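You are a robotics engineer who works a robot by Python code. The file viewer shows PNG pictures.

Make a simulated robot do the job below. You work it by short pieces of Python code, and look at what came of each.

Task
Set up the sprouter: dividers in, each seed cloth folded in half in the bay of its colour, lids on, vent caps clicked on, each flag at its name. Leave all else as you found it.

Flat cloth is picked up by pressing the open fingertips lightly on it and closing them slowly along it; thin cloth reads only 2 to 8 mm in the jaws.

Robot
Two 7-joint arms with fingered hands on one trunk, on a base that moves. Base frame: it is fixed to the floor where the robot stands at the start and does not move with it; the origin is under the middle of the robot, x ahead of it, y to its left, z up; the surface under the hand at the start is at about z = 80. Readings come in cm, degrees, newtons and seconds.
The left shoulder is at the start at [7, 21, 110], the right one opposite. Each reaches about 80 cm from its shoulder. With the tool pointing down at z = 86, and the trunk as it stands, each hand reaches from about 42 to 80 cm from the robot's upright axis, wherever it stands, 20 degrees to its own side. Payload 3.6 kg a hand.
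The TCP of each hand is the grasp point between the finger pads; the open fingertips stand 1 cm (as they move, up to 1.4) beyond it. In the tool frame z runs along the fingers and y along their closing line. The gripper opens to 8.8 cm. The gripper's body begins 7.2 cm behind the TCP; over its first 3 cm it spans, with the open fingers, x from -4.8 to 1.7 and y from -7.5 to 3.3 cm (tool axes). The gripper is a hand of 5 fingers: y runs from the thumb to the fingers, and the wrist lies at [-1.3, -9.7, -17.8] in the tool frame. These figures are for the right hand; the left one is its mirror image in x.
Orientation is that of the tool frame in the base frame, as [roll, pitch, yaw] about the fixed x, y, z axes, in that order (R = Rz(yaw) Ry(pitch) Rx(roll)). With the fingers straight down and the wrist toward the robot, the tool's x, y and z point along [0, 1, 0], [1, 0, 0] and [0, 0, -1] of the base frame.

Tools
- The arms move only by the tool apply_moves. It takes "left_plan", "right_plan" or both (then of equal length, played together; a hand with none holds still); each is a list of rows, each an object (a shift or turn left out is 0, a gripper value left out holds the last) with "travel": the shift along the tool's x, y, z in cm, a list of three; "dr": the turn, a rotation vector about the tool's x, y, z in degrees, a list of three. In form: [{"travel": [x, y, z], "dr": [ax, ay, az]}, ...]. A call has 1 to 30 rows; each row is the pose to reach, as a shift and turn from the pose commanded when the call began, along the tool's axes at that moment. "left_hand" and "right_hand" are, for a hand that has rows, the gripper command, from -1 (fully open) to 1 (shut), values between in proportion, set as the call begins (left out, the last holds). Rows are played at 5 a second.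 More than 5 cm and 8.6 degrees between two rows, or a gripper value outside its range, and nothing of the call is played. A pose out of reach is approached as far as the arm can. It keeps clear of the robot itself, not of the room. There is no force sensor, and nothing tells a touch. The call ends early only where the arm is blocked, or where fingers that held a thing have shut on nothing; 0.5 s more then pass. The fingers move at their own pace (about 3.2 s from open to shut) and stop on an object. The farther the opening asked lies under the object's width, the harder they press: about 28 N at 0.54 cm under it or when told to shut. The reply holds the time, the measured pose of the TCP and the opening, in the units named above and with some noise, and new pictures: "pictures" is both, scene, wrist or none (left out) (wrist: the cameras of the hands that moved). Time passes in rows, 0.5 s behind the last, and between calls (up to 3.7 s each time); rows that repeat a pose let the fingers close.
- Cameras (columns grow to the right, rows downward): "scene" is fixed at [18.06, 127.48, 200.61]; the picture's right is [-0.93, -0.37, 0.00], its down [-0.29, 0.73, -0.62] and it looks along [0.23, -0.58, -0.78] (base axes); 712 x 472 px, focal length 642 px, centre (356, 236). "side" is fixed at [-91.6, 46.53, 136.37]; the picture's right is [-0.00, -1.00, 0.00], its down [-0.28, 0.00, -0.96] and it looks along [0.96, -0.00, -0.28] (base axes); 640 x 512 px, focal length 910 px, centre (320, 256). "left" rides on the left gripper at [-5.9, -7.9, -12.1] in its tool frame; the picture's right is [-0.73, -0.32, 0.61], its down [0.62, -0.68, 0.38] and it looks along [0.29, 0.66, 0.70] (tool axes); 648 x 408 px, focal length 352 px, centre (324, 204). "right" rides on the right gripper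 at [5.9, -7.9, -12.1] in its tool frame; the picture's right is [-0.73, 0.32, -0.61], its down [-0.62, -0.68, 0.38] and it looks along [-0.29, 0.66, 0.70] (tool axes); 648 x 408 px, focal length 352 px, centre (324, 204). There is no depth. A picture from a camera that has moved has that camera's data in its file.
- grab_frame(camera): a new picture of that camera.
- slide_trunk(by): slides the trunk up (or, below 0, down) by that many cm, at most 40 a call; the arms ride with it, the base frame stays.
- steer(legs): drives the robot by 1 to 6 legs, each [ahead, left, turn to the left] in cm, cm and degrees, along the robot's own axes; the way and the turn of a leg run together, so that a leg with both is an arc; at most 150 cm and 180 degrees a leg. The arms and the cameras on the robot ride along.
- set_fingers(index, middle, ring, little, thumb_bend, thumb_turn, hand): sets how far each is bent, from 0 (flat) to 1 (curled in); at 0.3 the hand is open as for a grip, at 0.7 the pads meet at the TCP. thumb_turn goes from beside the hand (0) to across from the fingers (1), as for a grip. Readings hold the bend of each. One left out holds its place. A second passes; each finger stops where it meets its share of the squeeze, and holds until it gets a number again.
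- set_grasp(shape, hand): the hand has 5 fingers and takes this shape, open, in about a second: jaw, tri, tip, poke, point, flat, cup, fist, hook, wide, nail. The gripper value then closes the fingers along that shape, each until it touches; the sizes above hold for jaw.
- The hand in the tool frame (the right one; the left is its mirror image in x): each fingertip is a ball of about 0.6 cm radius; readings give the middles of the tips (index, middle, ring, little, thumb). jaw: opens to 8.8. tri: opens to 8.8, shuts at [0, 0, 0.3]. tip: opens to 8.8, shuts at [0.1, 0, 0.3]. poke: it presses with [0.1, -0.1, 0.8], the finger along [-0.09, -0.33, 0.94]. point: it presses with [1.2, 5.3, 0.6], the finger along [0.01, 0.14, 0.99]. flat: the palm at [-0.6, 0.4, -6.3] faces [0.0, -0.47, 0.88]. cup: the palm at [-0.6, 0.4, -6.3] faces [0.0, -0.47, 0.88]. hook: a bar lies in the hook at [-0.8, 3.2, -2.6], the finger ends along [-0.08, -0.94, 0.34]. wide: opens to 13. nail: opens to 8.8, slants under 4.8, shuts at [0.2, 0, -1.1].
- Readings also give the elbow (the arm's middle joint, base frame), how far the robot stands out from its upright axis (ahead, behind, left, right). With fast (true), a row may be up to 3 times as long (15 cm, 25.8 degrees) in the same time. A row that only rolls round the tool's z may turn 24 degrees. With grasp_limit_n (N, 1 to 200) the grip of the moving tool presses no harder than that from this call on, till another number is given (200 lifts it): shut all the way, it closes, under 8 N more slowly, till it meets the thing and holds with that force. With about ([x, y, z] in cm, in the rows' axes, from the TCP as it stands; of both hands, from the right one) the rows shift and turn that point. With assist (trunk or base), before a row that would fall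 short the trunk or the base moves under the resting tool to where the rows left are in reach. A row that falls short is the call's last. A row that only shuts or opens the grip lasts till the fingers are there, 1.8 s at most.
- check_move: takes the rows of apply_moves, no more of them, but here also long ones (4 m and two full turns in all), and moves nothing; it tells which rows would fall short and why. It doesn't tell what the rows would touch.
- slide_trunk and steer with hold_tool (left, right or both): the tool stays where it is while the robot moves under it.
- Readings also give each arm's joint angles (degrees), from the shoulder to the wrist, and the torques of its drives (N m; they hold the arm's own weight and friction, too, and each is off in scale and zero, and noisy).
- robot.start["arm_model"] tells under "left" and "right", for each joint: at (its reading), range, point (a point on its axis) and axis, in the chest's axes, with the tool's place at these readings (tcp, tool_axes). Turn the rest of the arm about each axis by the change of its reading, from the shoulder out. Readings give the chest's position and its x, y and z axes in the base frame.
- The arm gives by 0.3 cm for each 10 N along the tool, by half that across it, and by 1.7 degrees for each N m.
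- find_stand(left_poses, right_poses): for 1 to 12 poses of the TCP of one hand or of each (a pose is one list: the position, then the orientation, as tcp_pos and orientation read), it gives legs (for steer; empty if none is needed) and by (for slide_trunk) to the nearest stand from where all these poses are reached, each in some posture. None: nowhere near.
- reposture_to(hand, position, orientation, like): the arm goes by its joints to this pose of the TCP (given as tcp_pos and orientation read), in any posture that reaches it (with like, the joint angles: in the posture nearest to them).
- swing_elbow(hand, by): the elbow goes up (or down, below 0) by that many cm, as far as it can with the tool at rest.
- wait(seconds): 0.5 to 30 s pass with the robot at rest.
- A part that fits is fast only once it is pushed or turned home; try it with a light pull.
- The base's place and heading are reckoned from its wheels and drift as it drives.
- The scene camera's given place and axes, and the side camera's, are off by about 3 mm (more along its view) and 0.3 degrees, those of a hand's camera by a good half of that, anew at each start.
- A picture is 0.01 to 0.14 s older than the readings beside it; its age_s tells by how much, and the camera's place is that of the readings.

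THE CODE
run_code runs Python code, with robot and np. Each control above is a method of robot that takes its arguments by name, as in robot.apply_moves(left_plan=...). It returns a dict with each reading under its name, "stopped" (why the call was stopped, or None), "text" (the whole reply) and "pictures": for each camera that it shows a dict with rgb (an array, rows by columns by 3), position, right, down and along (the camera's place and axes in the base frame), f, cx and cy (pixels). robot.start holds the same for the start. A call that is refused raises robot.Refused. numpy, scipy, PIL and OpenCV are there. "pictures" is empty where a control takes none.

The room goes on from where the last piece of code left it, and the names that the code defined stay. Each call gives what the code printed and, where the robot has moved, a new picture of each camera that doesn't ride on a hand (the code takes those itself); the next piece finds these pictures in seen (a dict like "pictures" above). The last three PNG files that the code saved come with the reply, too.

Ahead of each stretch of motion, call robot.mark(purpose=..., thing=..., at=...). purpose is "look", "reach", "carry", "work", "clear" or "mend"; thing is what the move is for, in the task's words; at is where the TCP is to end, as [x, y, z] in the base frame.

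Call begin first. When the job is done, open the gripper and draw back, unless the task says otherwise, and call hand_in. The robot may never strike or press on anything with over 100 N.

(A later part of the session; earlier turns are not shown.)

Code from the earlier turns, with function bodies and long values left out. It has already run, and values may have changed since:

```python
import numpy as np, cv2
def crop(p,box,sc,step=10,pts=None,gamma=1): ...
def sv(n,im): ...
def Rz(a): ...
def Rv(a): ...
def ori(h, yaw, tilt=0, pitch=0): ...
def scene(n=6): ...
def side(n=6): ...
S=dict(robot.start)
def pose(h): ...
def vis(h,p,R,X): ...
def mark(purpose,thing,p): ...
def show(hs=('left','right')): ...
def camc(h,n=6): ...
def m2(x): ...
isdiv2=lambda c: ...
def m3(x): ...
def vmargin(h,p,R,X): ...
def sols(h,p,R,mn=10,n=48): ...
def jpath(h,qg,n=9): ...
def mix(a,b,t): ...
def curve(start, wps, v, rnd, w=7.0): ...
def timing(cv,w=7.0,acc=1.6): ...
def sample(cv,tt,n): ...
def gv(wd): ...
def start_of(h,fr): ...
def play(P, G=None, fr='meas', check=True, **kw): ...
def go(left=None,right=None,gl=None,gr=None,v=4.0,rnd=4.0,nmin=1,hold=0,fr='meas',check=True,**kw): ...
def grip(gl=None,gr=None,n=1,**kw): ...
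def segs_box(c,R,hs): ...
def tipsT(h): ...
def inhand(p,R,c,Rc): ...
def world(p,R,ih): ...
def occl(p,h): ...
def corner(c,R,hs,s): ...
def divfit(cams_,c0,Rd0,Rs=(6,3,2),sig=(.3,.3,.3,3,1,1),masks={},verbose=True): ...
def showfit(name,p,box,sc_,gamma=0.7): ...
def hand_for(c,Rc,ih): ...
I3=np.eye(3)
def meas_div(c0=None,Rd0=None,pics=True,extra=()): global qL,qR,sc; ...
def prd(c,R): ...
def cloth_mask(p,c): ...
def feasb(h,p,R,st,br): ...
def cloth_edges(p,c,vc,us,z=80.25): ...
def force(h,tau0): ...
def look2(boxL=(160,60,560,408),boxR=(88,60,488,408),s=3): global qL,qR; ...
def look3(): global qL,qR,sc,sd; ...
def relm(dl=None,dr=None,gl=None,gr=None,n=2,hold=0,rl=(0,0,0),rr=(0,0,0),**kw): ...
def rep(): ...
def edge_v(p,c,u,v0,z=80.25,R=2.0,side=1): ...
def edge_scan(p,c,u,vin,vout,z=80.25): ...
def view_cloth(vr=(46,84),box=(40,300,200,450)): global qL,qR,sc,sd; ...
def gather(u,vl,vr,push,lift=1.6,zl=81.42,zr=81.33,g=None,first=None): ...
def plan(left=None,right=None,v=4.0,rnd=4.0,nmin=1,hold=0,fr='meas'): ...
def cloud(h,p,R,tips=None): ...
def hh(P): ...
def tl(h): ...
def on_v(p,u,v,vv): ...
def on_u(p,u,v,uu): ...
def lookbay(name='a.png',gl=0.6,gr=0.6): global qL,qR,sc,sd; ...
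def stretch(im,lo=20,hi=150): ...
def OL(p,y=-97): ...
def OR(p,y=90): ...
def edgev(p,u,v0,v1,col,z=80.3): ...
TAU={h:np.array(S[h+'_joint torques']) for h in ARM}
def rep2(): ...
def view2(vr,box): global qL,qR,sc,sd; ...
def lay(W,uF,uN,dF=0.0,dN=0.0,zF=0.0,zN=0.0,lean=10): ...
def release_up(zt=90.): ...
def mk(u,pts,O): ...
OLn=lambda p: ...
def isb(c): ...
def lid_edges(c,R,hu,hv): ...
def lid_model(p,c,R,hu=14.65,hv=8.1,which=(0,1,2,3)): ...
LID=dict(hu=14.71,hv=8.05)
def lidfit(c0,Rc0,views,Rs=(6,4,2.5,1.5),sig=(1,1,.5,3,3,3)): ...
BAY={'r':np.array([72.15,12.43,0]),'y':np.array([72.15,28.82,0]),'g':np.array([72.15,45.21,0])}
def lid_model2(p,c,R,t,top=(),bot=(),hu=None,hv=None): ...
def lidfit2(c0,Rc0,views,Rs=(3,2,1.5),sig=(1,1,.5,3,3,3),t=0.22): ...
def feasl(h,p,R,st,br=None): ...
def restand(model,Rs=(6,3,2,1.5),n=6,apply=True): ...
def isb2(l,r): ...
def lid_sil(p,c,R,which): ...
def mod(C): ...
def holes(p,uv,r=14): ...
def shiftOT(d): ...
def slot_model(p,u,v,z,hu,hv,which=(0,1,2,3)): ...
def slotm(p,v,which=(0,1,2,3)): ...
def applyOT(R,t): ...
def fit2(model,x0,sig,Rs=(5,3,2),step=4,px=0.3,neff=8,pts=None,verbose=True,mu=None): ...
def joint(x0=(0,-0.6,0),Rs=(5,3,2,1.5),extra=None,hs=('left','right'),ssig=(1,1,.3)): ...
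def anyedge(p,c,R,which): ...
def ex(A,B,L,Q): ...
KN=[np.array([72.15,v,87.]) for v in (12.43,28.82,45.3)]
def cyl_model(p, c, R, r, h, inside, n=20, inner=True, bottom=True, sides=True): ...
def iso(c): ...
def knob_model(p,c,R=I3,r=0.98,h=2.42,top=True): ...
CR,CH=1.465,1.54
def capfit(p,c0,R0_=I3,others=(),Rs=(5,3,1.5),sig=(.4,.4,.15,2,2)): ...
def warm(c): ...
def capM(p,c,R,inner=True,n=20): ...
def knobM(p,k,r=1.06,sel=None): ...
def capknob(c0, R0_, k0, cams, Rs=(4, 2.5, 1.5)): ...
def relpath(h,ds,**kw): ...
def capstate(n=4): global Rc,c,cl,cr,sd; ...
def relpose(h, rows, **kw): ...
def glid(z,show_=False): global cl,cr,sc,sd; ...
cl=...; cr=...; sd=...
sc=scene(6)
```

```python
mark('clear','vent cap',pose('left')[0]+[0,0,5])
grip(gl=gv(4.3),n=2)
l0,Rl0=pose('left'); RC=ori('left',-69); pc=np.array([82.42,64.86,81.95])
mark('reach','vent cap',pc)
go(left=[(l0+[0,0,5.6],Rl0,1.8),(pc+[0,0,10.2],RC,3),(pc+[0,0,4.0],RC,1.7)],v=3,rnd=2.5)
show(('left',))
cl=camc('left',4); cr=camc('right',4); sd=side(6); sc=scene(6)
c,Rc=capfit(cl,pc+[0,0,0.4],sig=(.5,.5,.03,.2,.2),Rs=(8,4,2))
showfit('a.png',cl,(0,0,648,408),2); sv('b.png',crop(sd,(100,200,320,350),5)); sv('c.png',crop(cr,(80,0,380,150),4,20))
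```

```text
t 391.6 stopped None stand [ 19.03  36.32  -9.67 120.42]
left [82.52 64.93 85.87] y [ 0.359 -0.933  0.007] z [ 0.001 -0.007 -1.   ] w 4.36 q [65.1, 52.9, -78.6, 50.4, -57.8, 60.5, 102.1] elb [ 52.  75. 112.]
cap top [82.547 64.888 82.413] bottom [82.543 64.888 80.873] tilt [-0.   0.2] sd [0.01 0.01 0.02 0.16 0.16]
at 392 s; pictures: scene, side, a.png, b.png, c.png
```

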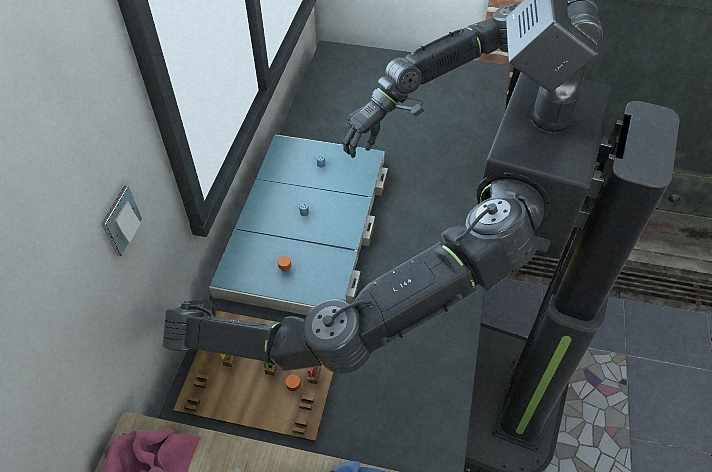

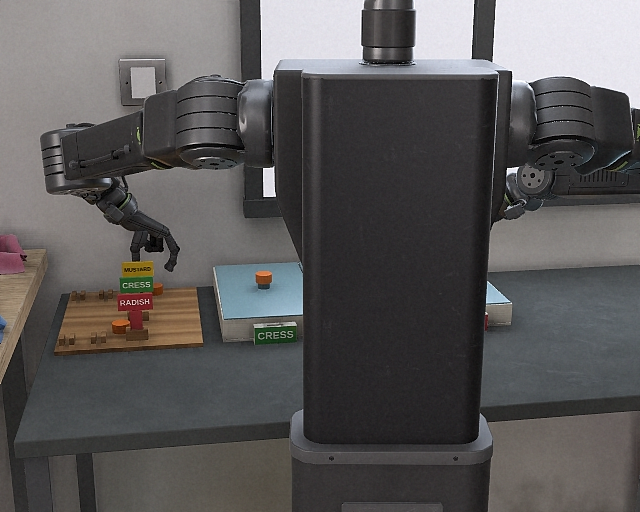

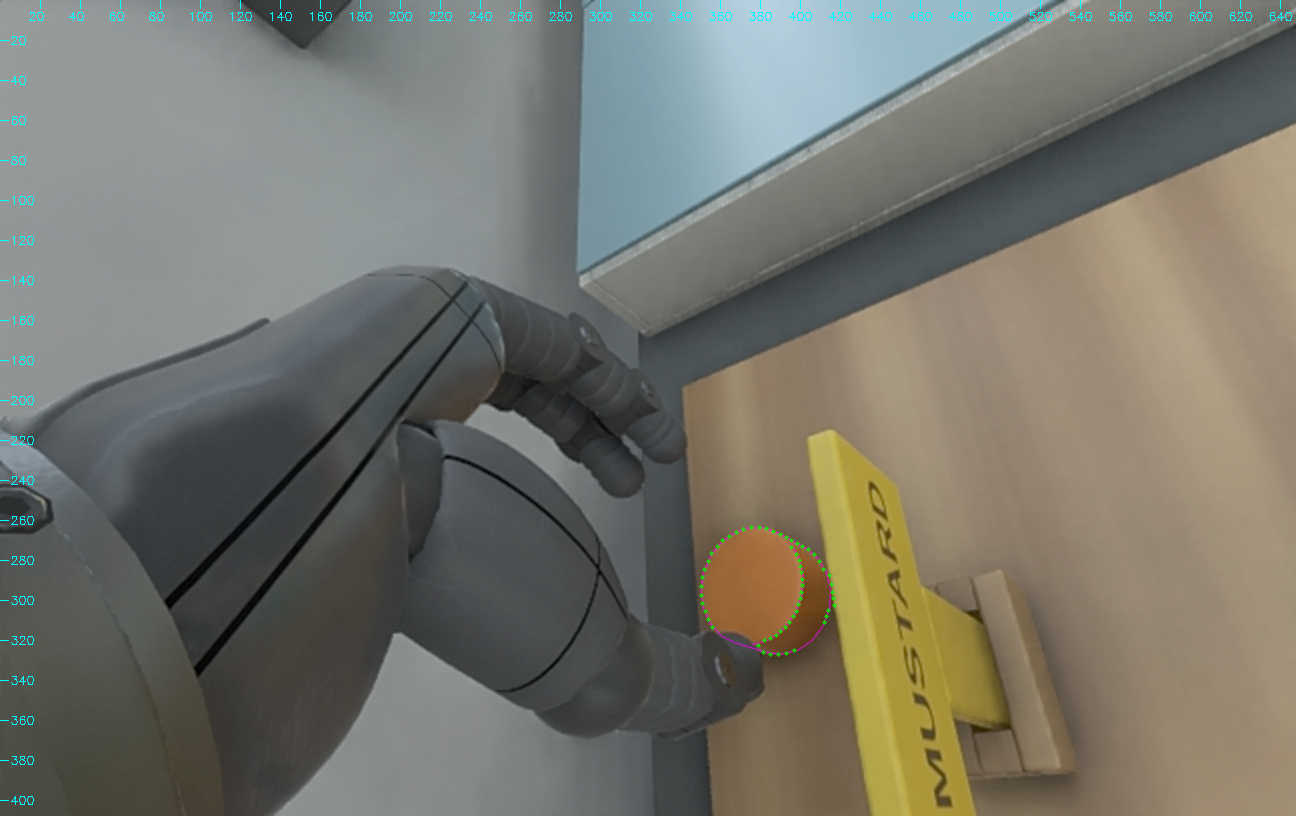

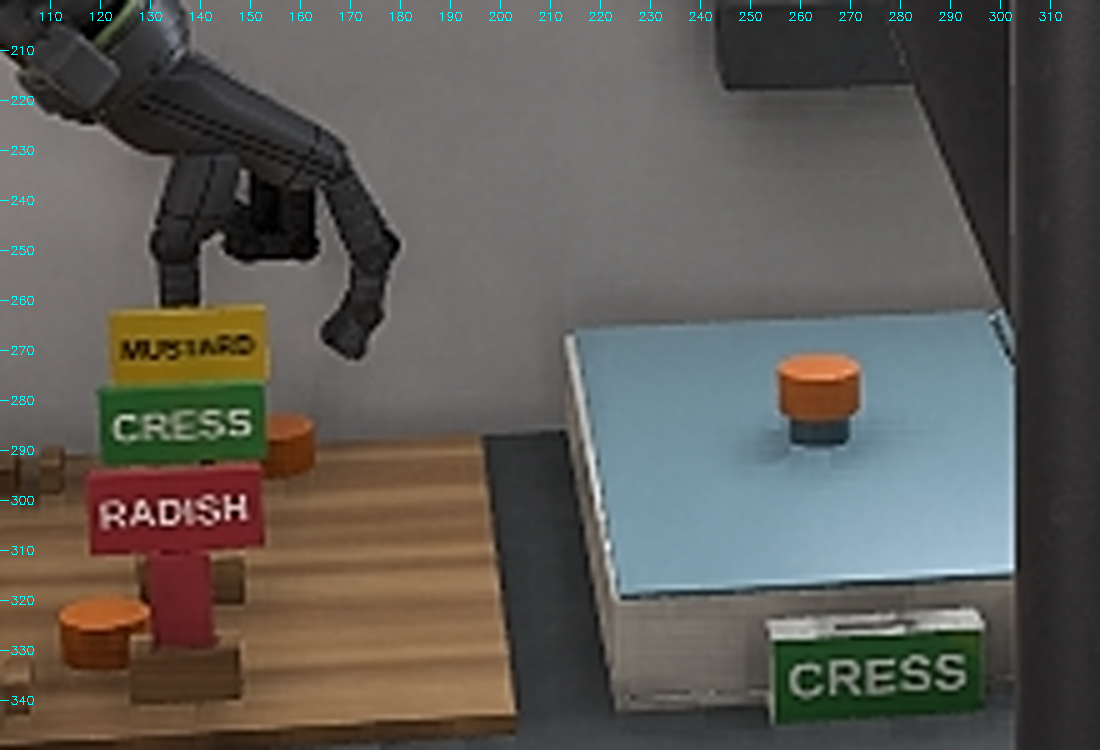

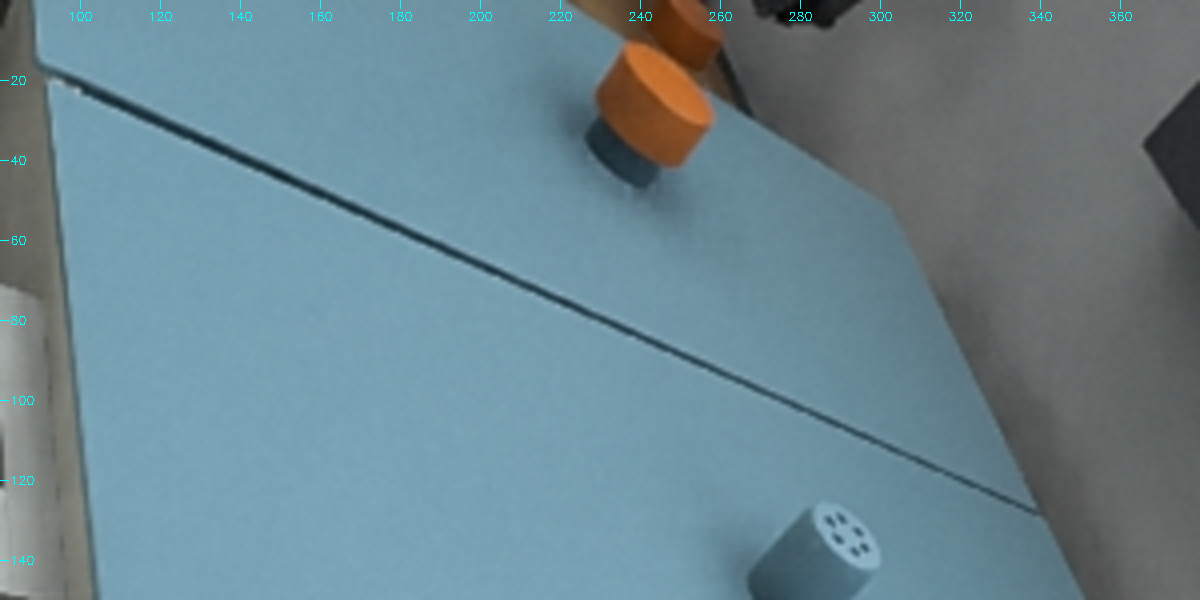

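```python
clF=cl; sdF=sd
p0,R_=pose('left'); d=np.array([82.53,64.9,81.97])-p0
mark('reach','vent cap',p0+d)
relpath('left',[d*f for f in (0.25,0.55,0.82,1.0)])
cl=camc('left',3); show(('left',))
grip(gl=1,n=3,grasp_limit_n=14)
print(S['left_grip_width'],S['left_fingertips'])
cl=camc('left',3); sd=side(4)
sv('a.png',crop(cl,(0,0,648,408),2,50)); sv('b.png',crop(sd,(100,200,240,350),6))
```

```text
t 392.9 stopped None stand [ 19.03  36.32  -9.67 120.42]
left [82.54 64.88 82.02] y [ 0.36  -0.933  0.007] z [ 0.002 -0.006 -1.   ] w 4.36 q [61.4, 48.3, -77.5, 42.4, -55.9, 59.7, 96.2] elb [ 53.  73. 110.]
2.23 [[-0.7, 1.64, 0.25], [0.78, 1.75, 0.28], [2.1, -0.66, -5.18], [3.02, -0.58, -5.71], [-0.06, -1.78, 0.15]]
at 395 s; pictures: scene, side, a.png, b.png
```

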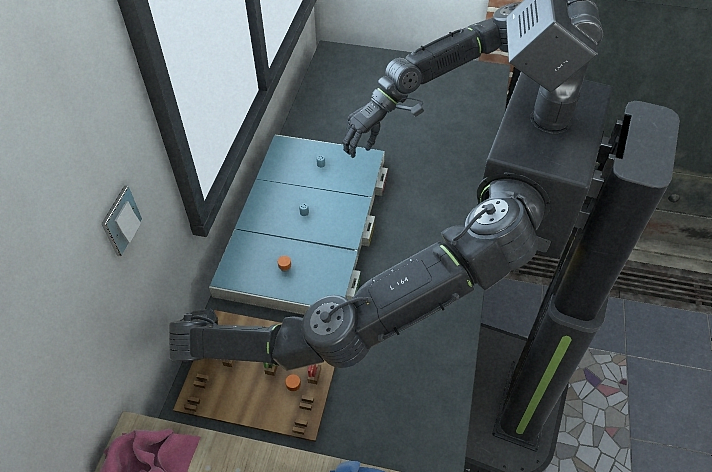

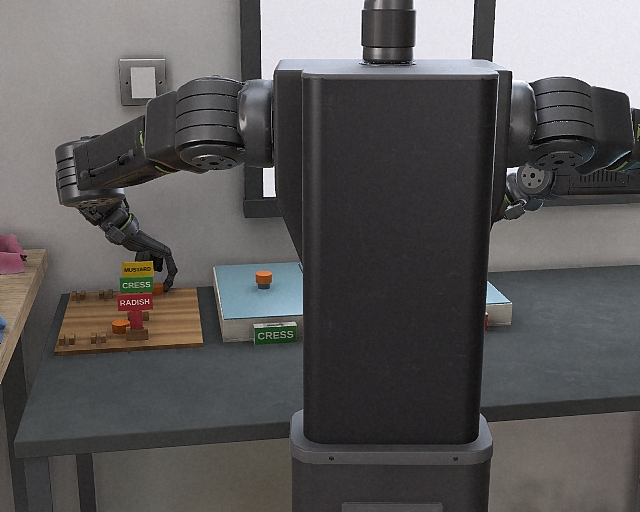

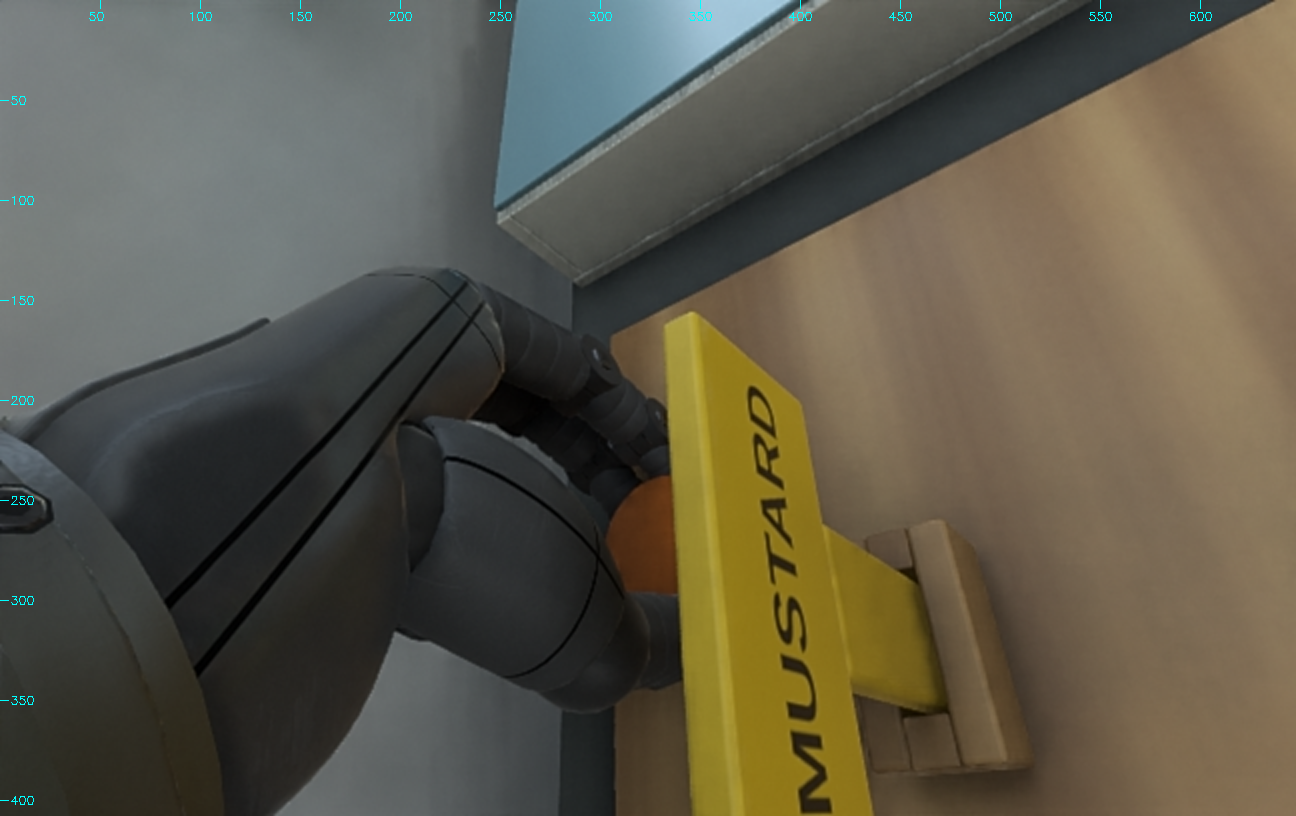

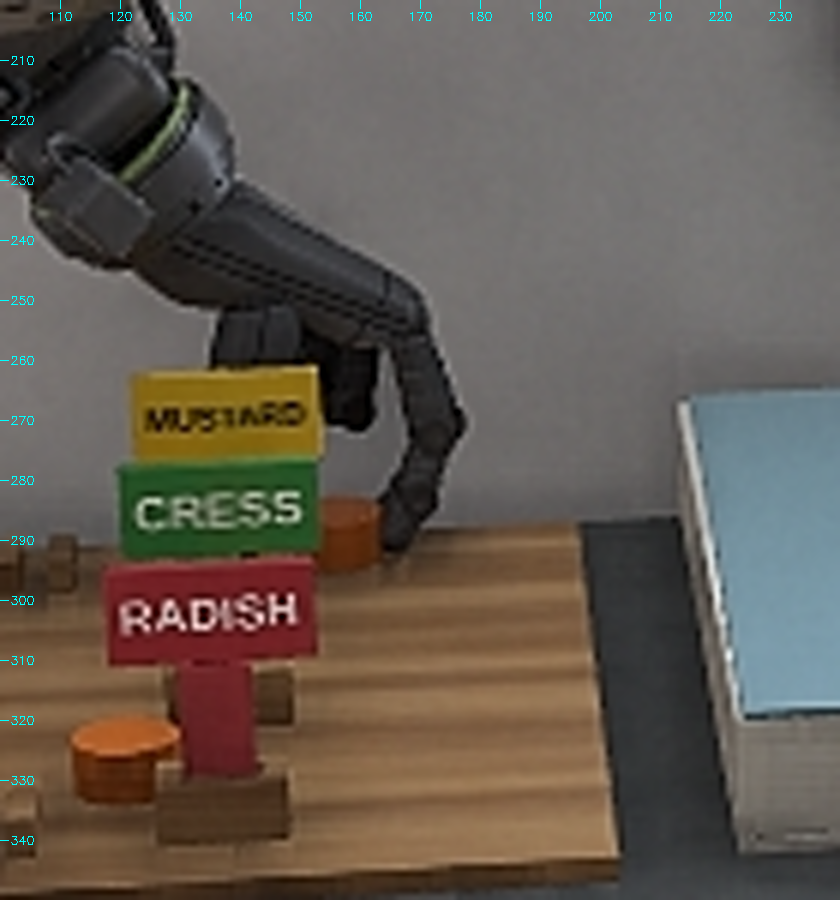

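```python
clF2=cl
p0,R_=pose('left'); IC=inhand(p0,R_,np.array([82.58,64.80,82.41]),I3)
KY=np.array([72.13,28.82,86.83])
pt,Rt=hand_for(KY+[0,0,CH+1.3],Rz(-23),IC)
mark('carry','vent cap',pt)
go(left=[(p0+[0.2,0,9.8],R_,2.4),(pt+[0.7,3,2],Rt,3.6),(pt,Rt,1.3)],v=3.6,rnd=3)
show(('left',)); print(S['left_fingertips'])
cl=camc('left',6); cr=camc('right',6); sc=scene(8)
c0,R0_=world(*pose('left'),IC)
capknob(c0,R0_,KY,[cl]); c,Rc,k=capknob(c0,R0_,KY,[cl,cr],Rs=(6,4,2.5,1.5))
showfit('a.png',cl,(280,220,440,360),7); showfit('b.png',cr,(250,80,350,170),10)
```

```text
t 399.0 stopped None stand [ 19.03  36.32  -9.67 120.58]
left [71.99 28.84 89.14] y [-0.036 -0.999  0.005] z [ 0.001 -0.005 -1.   ] w 2.2 q [74.5, 28.7, -91.2, 81.5, -79.8, 47.8, 141.2] elb [ 58.  63. 113.]
[[-0.79, 1.58, 0.34], [0.78, 1.75, 0.28], [2.12, -0.41, -5.52], [3.13, -0.52, -5.85], [0.05, -1.76, 0.18]]
cap top [72.04 28.62 89.52] tilt [ 1.4 -1.7] knob [72.14 28.73 86.88] bottom-knob [-0.05 -0.08  1.1 ] sd [0.01 0.02 0.03 0.31 0.27 0.01 0.02 0.04] []
cap top [72.04 28.65 89.55] tilt [ 0.6 -1.1] knob [72.16 28.68 86.78] bottom-knob [-0.08 -0.02  1.23] sd [0.01 0.02 0.02 0.26 0.21 0.01 0.01 0.03] [-0.01  0.19 -0.06]
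at 399 s; pictures: scene, side, a.png, b.png
```

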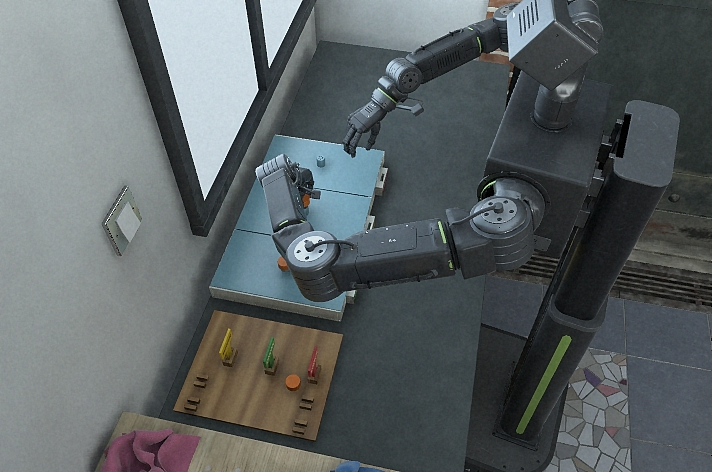

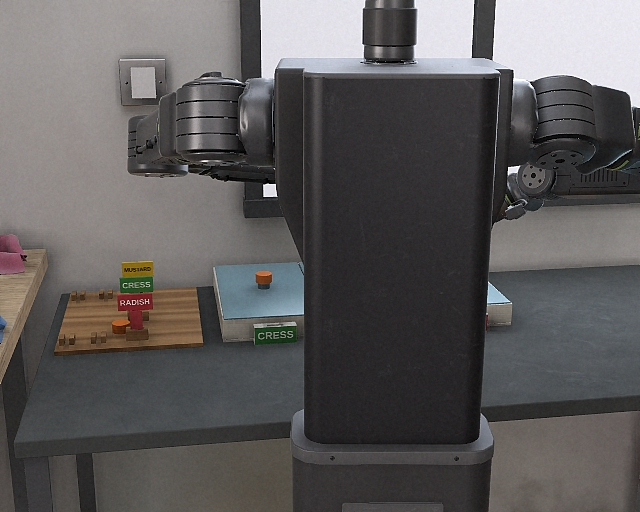

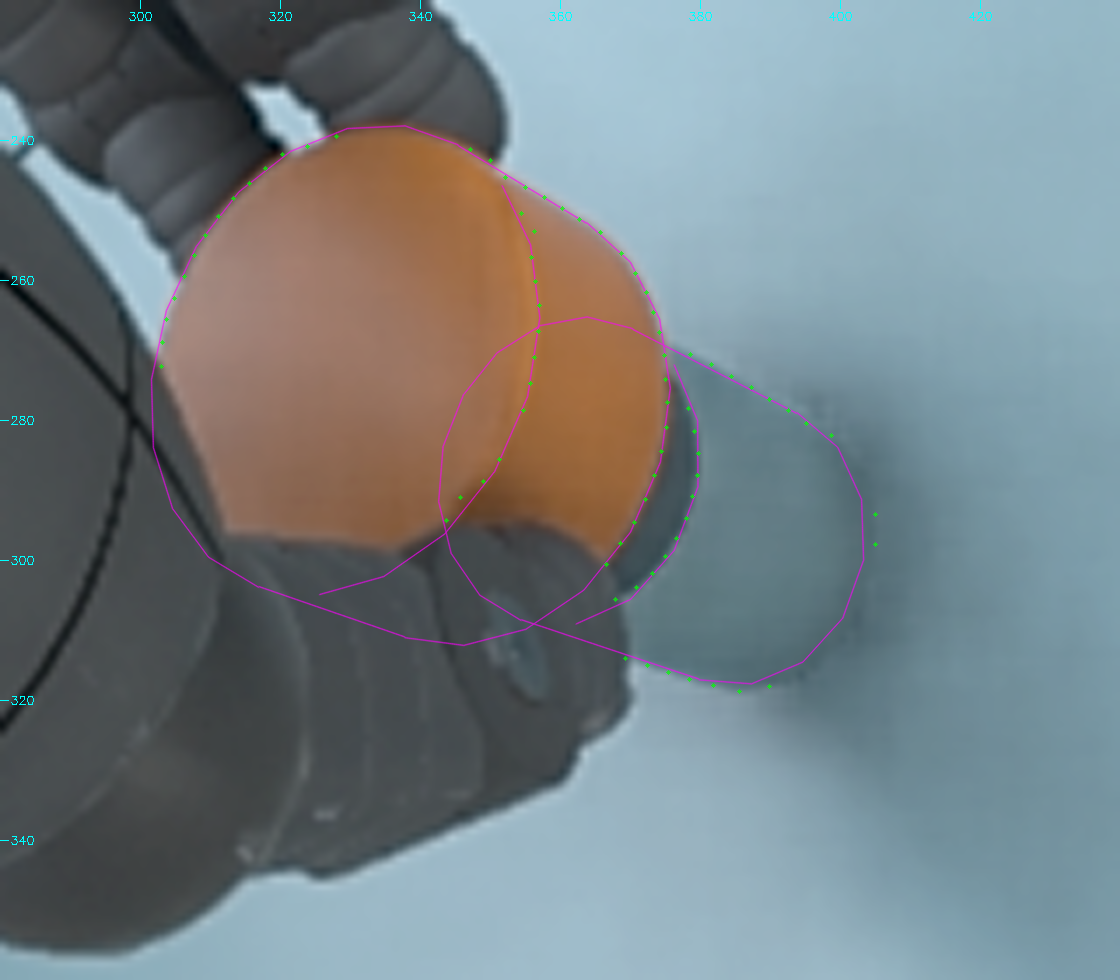

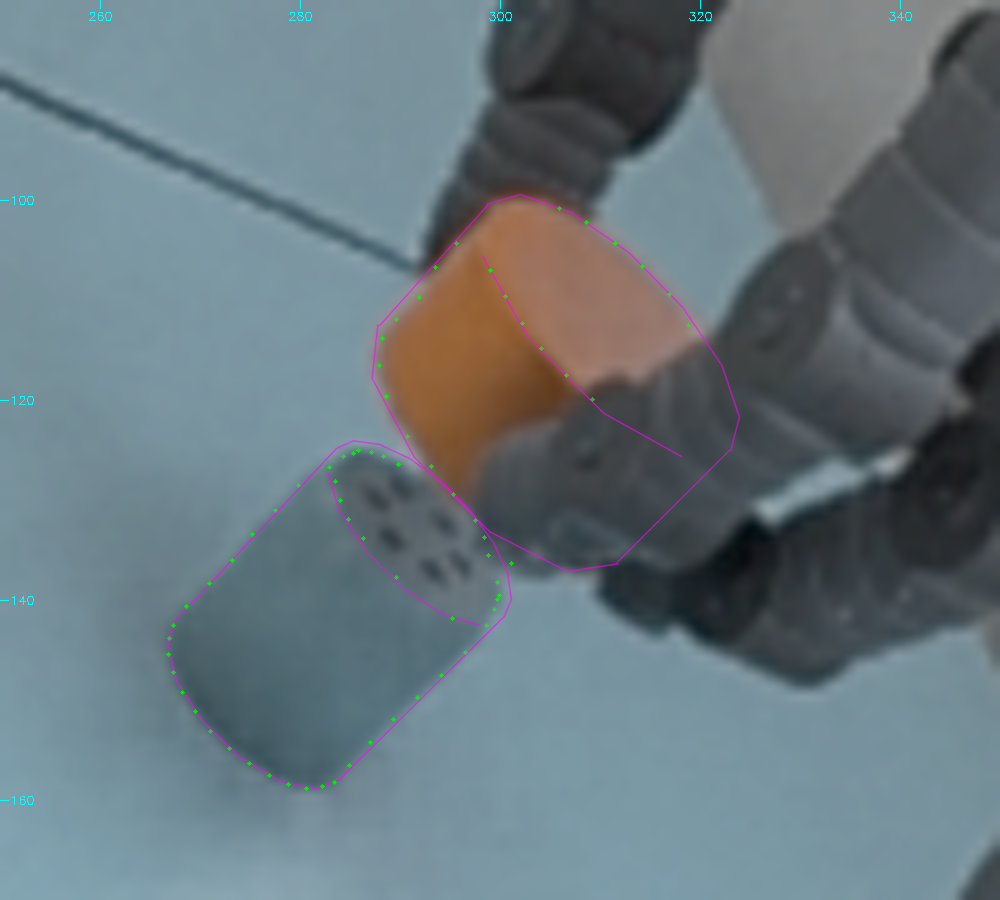

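```python
IC=inhand(*pose('left'),c,Rc); TAU['left']=np.array(S['left_joint torques'])
mark('work','vent cap',pose('left')[0]+[0.08,0.03,-2.9])
relpath('left',[(0.08,0.03,z) for z in (-0.5,-1.0,-1.35,-1.7,-2.07)])
capstate()
if abs(force('left',TAU['left'])[0][2])<3.5 and c[2]<87.7:
    relpath('left',[(0,0,z) for z in (-0.35,-0.7,-1.05,-1.4,-1.7,-1.95)],left_hand=1,grasp_limit_n=24)
    capstate()
showfit('a.png',cl,(280,220,440,360),7); sv('b.png',crop(cr,(250,80,350,170),10))
```

```text
tcp [72.1  28.83 87.12] F [-0.3  0.3  0.7] w 2.16 [[-0.66, 1.57, 0.33], [0.78, 1.75, 0.28], [0.02, -1.85, 0.14]]
cap top [72.15 28.63 87.49] tilt [ 1.  -2.3] slip [-0.   -0.02 -0.05]
tcp [72.03 28.74 86.24] F [-3.9 -0.  23.4] w 2.02 [[-0.66, 1.45, 0.37], [0.64, 1.57, 0.24], [0.06, -1.86, 0.22]]
cap top [72.14 28.62 86.93] tilt [-0.2 -0.7] slip [0.06 0.06 0.28]
at 402 s; pictures: scene, side, a.png, b.png
```

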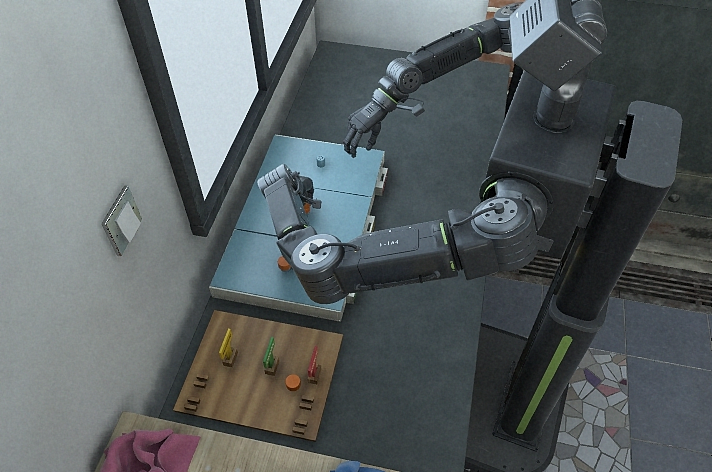

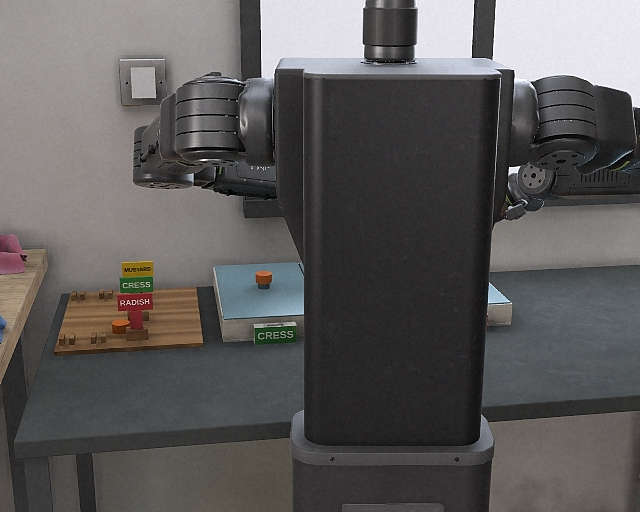

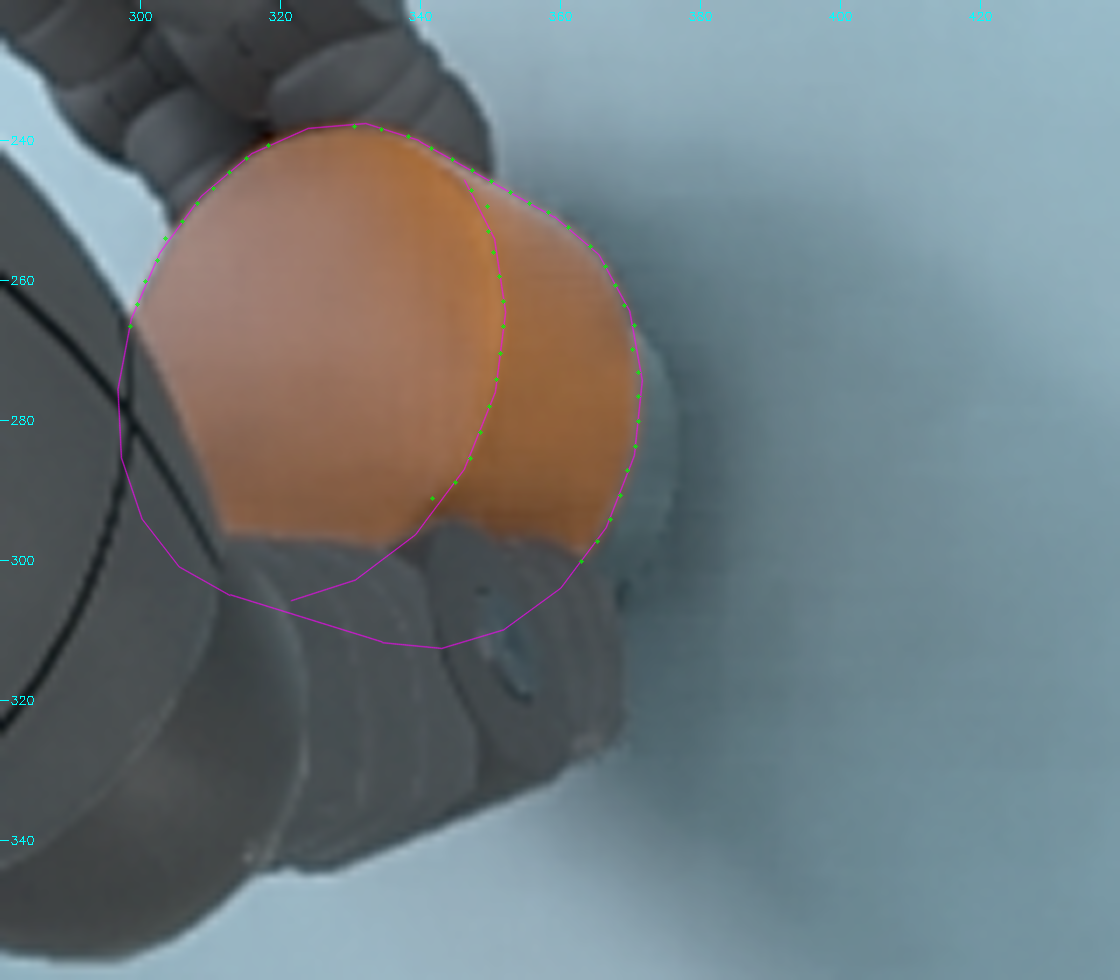

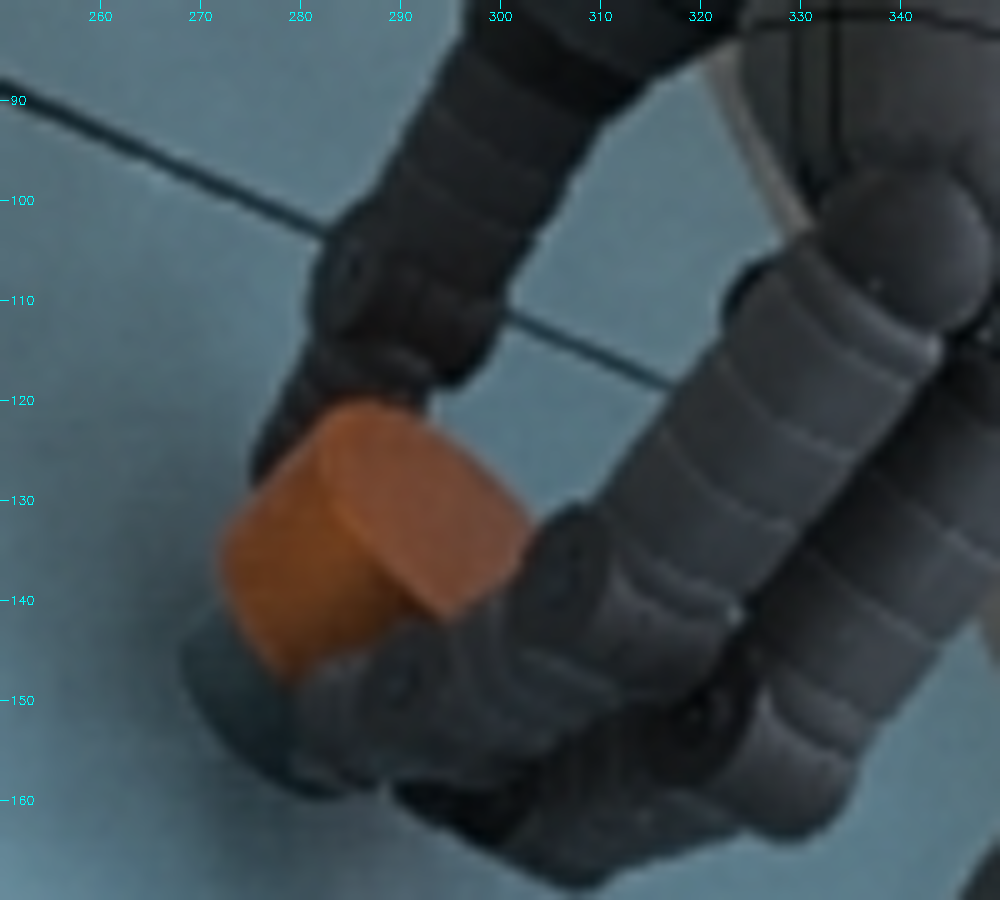

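```python
crA=cr
relpath('left',[(0,0,z) for z in (0.6,1.1,1.35,1.55)],left_hand=1,grasp_limit_n=13)
capstate()
def lidz(p,bay,which,z0=84.39):
    def m(x): return lid_model(p,BAY[bay]+[x[0],x[1],z0+x[2]],Rz(x[3]),which=which,**LID)+knobM(p,BAY[bay]+[x[0],x[1],z0+x[2]+2.44])[-9:]
    return np.round(fit2(m,np.zeros(4),sig=(.1,.1,.3,1),Rs=(3,2,1.5),verbose=False),2)
print(lidz(crA,'y',(0,2,3)),lidz(cr,'y',(0,2,3)))
sv('a.png',np.vstack([crop(crA,(80,100,380,240),4,20),crop(cr,(80,100,380,240),4,20)]))
```

```text
tcp [72.16 28.85 86.68] F [ 0.1 -1.1 -2.8] w 1.98 [[-0.73, 1.49, 0.38], [0.72, 1.62, 0.32], [0.13, -1.88, 0.38]]
cap top [72.26 28.69 87.14] tilt [ 1.  -0.6] slip [0.05 0.02 0.04]
[-0.13 -0.13 -0.01 -0.02] [-0.05 -0.15  0.19 -0.23]
at 404 s; pictures: scene, side, a.png
```

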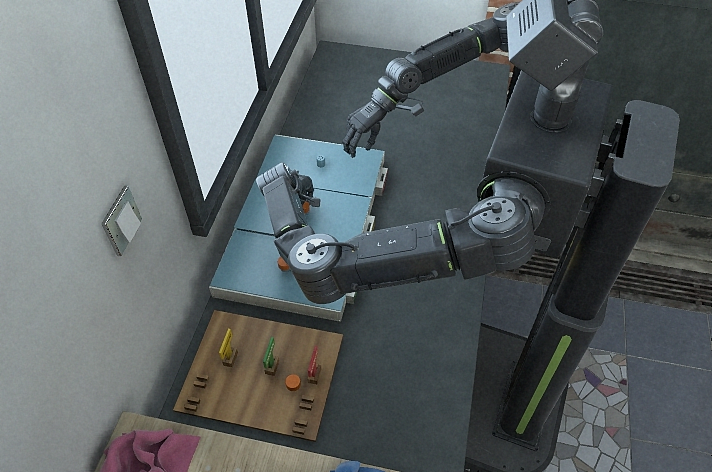

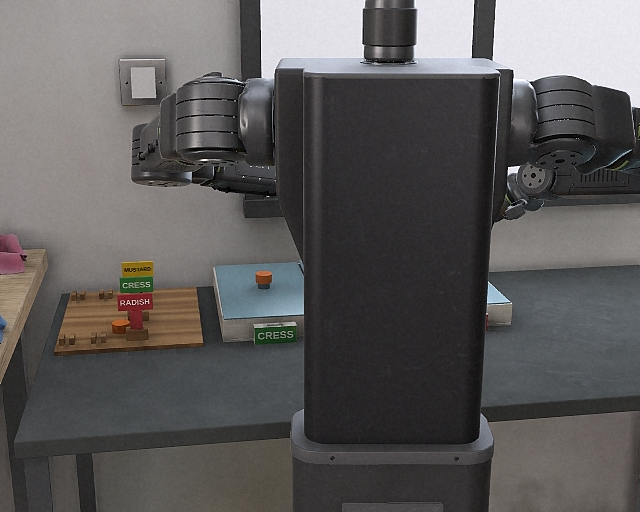

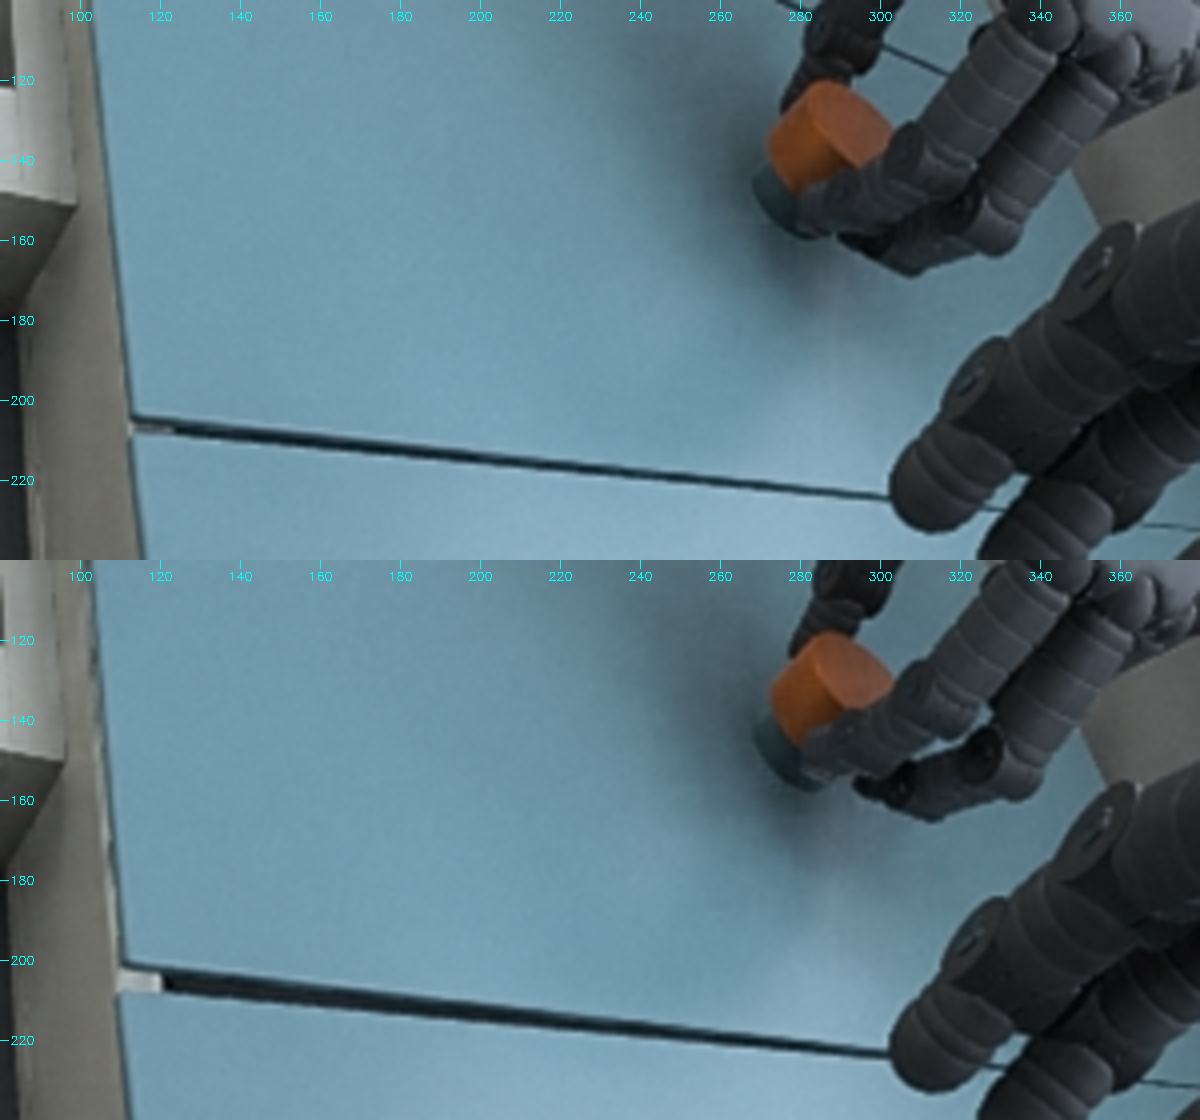

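```python
relpath('left',[(-0.03,0.02,-0.2),(-0.04,0.03,-0.4)])
capstate(); print(lidz(cr,'y',(0,2,3)))
sv('a.png',crop(cr,(80,0,380,240),4,20)); sv('b.png',crop(cl,(0,0,648,408),2,50))
```

```text
tcp [72.14 28.85 86.49] F [0.  0.5 2.6] w 1.98 [[-0.73, 1.49, 0.38], [0.72, 1.62, 0.32], [0.13, -1.88, 0.38]]
cap top [72.24 28.7  86.95] tilt [ 0.1 -0.9] slip [0.06 0.04 0.04]
[-0.03 -0.07 -0.   -0.07]
at 404 s; pictures: scene, side, a.png, b.png
```

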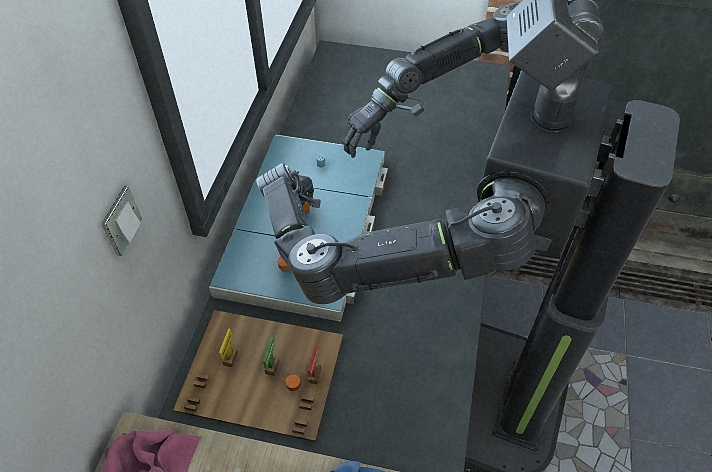

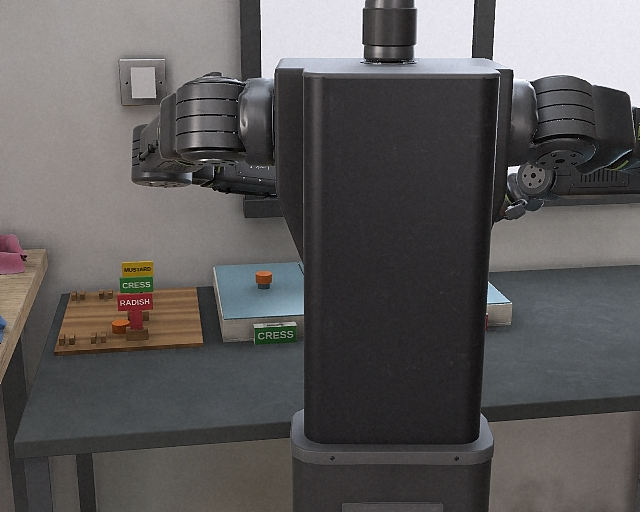

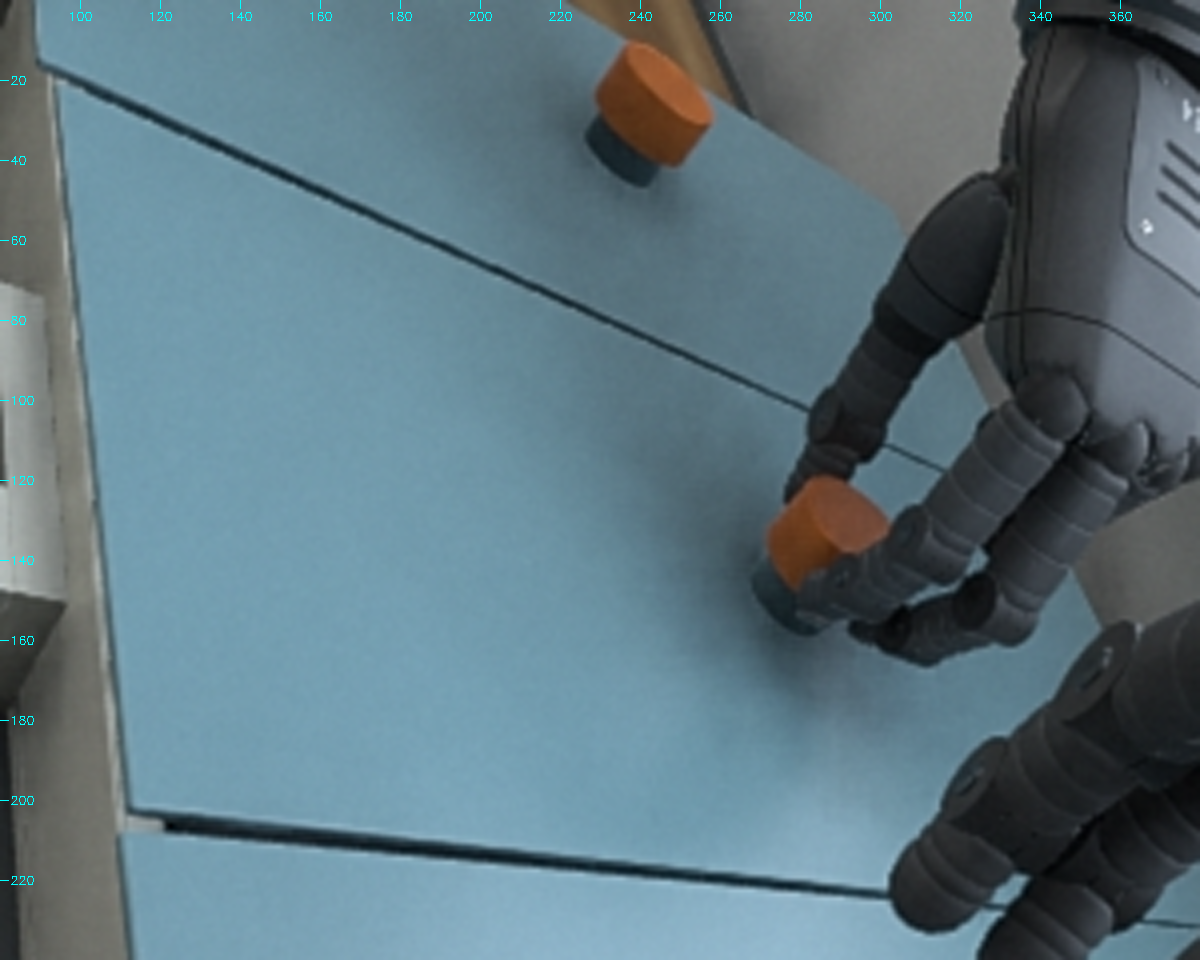

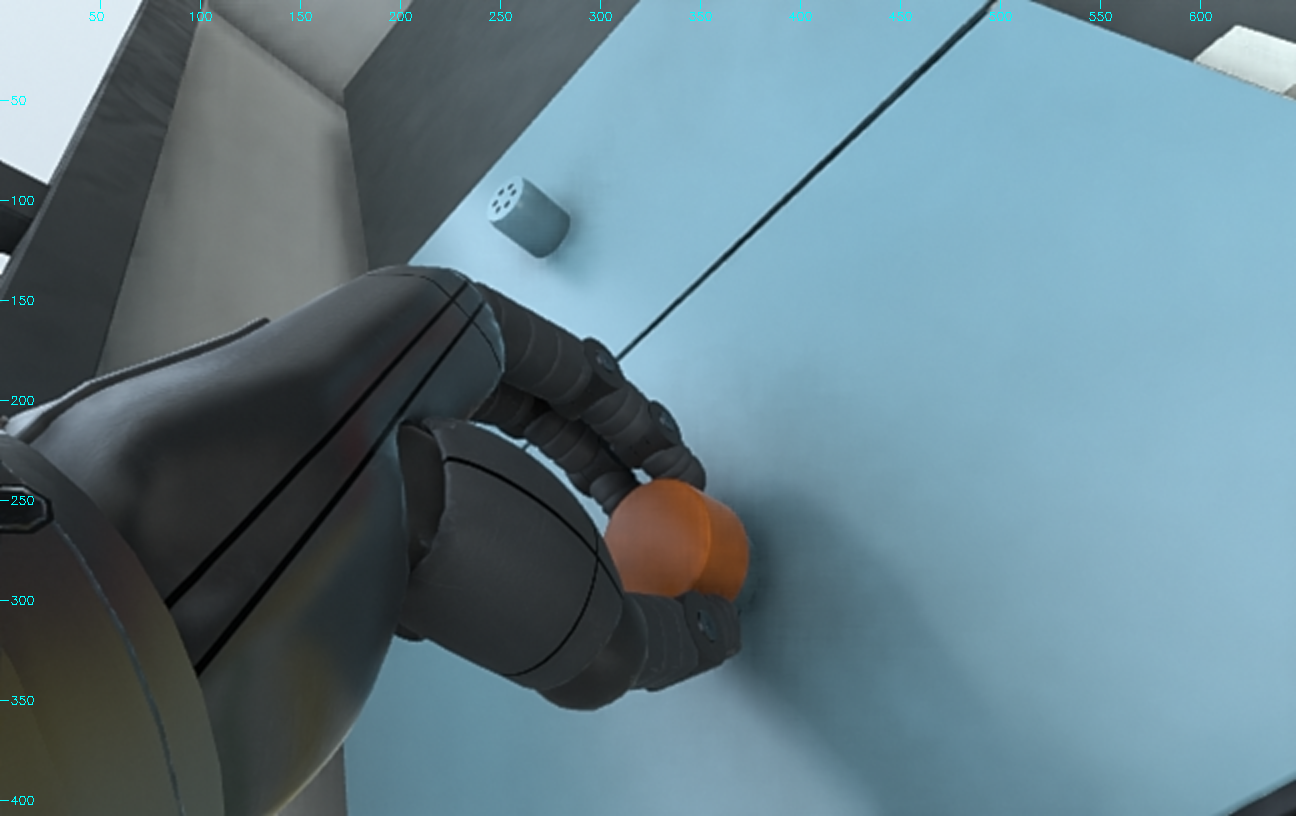

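```python
mark('clear','vent cap',pose('left')[0]+[0,0,5])
grip(gl=gv(4.1),n=2)
l0,Rl0=pose('left'); RC=ori('left',-92,4); pc=np.array([63.42,70.38,81.97])
RP=ori('right',42,0,15); PP=np.array([59.5,3.5,92.]); print(vis('right',PP,RP,KN))
mark('reach','vent cap',pc)
go(left=[(l0+[0,0,6],Rl0,1.8),(pc+[0,0,11],RC,3.8),(pc+[0,0,4.4],RC,1.7)],right=[(PP,RP,2)],v=3.8,rnd=2.5)
show()
cl=camc('left',6); cr=camc('right',4); sd=side(6); sc=scene(6)
c,Rc=capfit(cl,pc+[0,0,0.42],sig=(.5,.5,.03,.2,.2),Rs=(8,4,2))
showfit('a.png',cl,(0,0,648,408),2); sv('b.png',crop(sd,(60,200,220,350),6)); sv('c.png',crop(sc,(240,300,380,440),7,20))
```

```text
[(321, 182, 'ok'), (252, 52, 'ok'), (200, -44, 'OUT')]
t 410.2 stopped None stand [ 19.03  36.32  -9.67 120.58]
left [63.33 70.49 86.48] y [-0.038 -0.999  0.002] z [ 0.066 -0.004 -0.998] w 3.92 q [58.8, 86.8, -87.2, 93.4, -50.5, 56.0, 80.6] elb [ 38.  85. 118.]
right [59.54  3.62 91.99] y [0.718 0.646 0.26 ] z [ 0.192  0.176 -0.965] w 3.96 q [48.4, 79.9, -70.8, 114.4, 105.3, -25.3, -38.7] elb [ 24. -16. 116.]
cap top [63.394 70.388 82.332] bottom [63.394 70.393 80.792] tilt [ 0.2 -0. ] sd [0.01 0.01 0.02 0.16 0.16]
at 410 s; pictures: scene, side, a.png, b.png, c.png
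```

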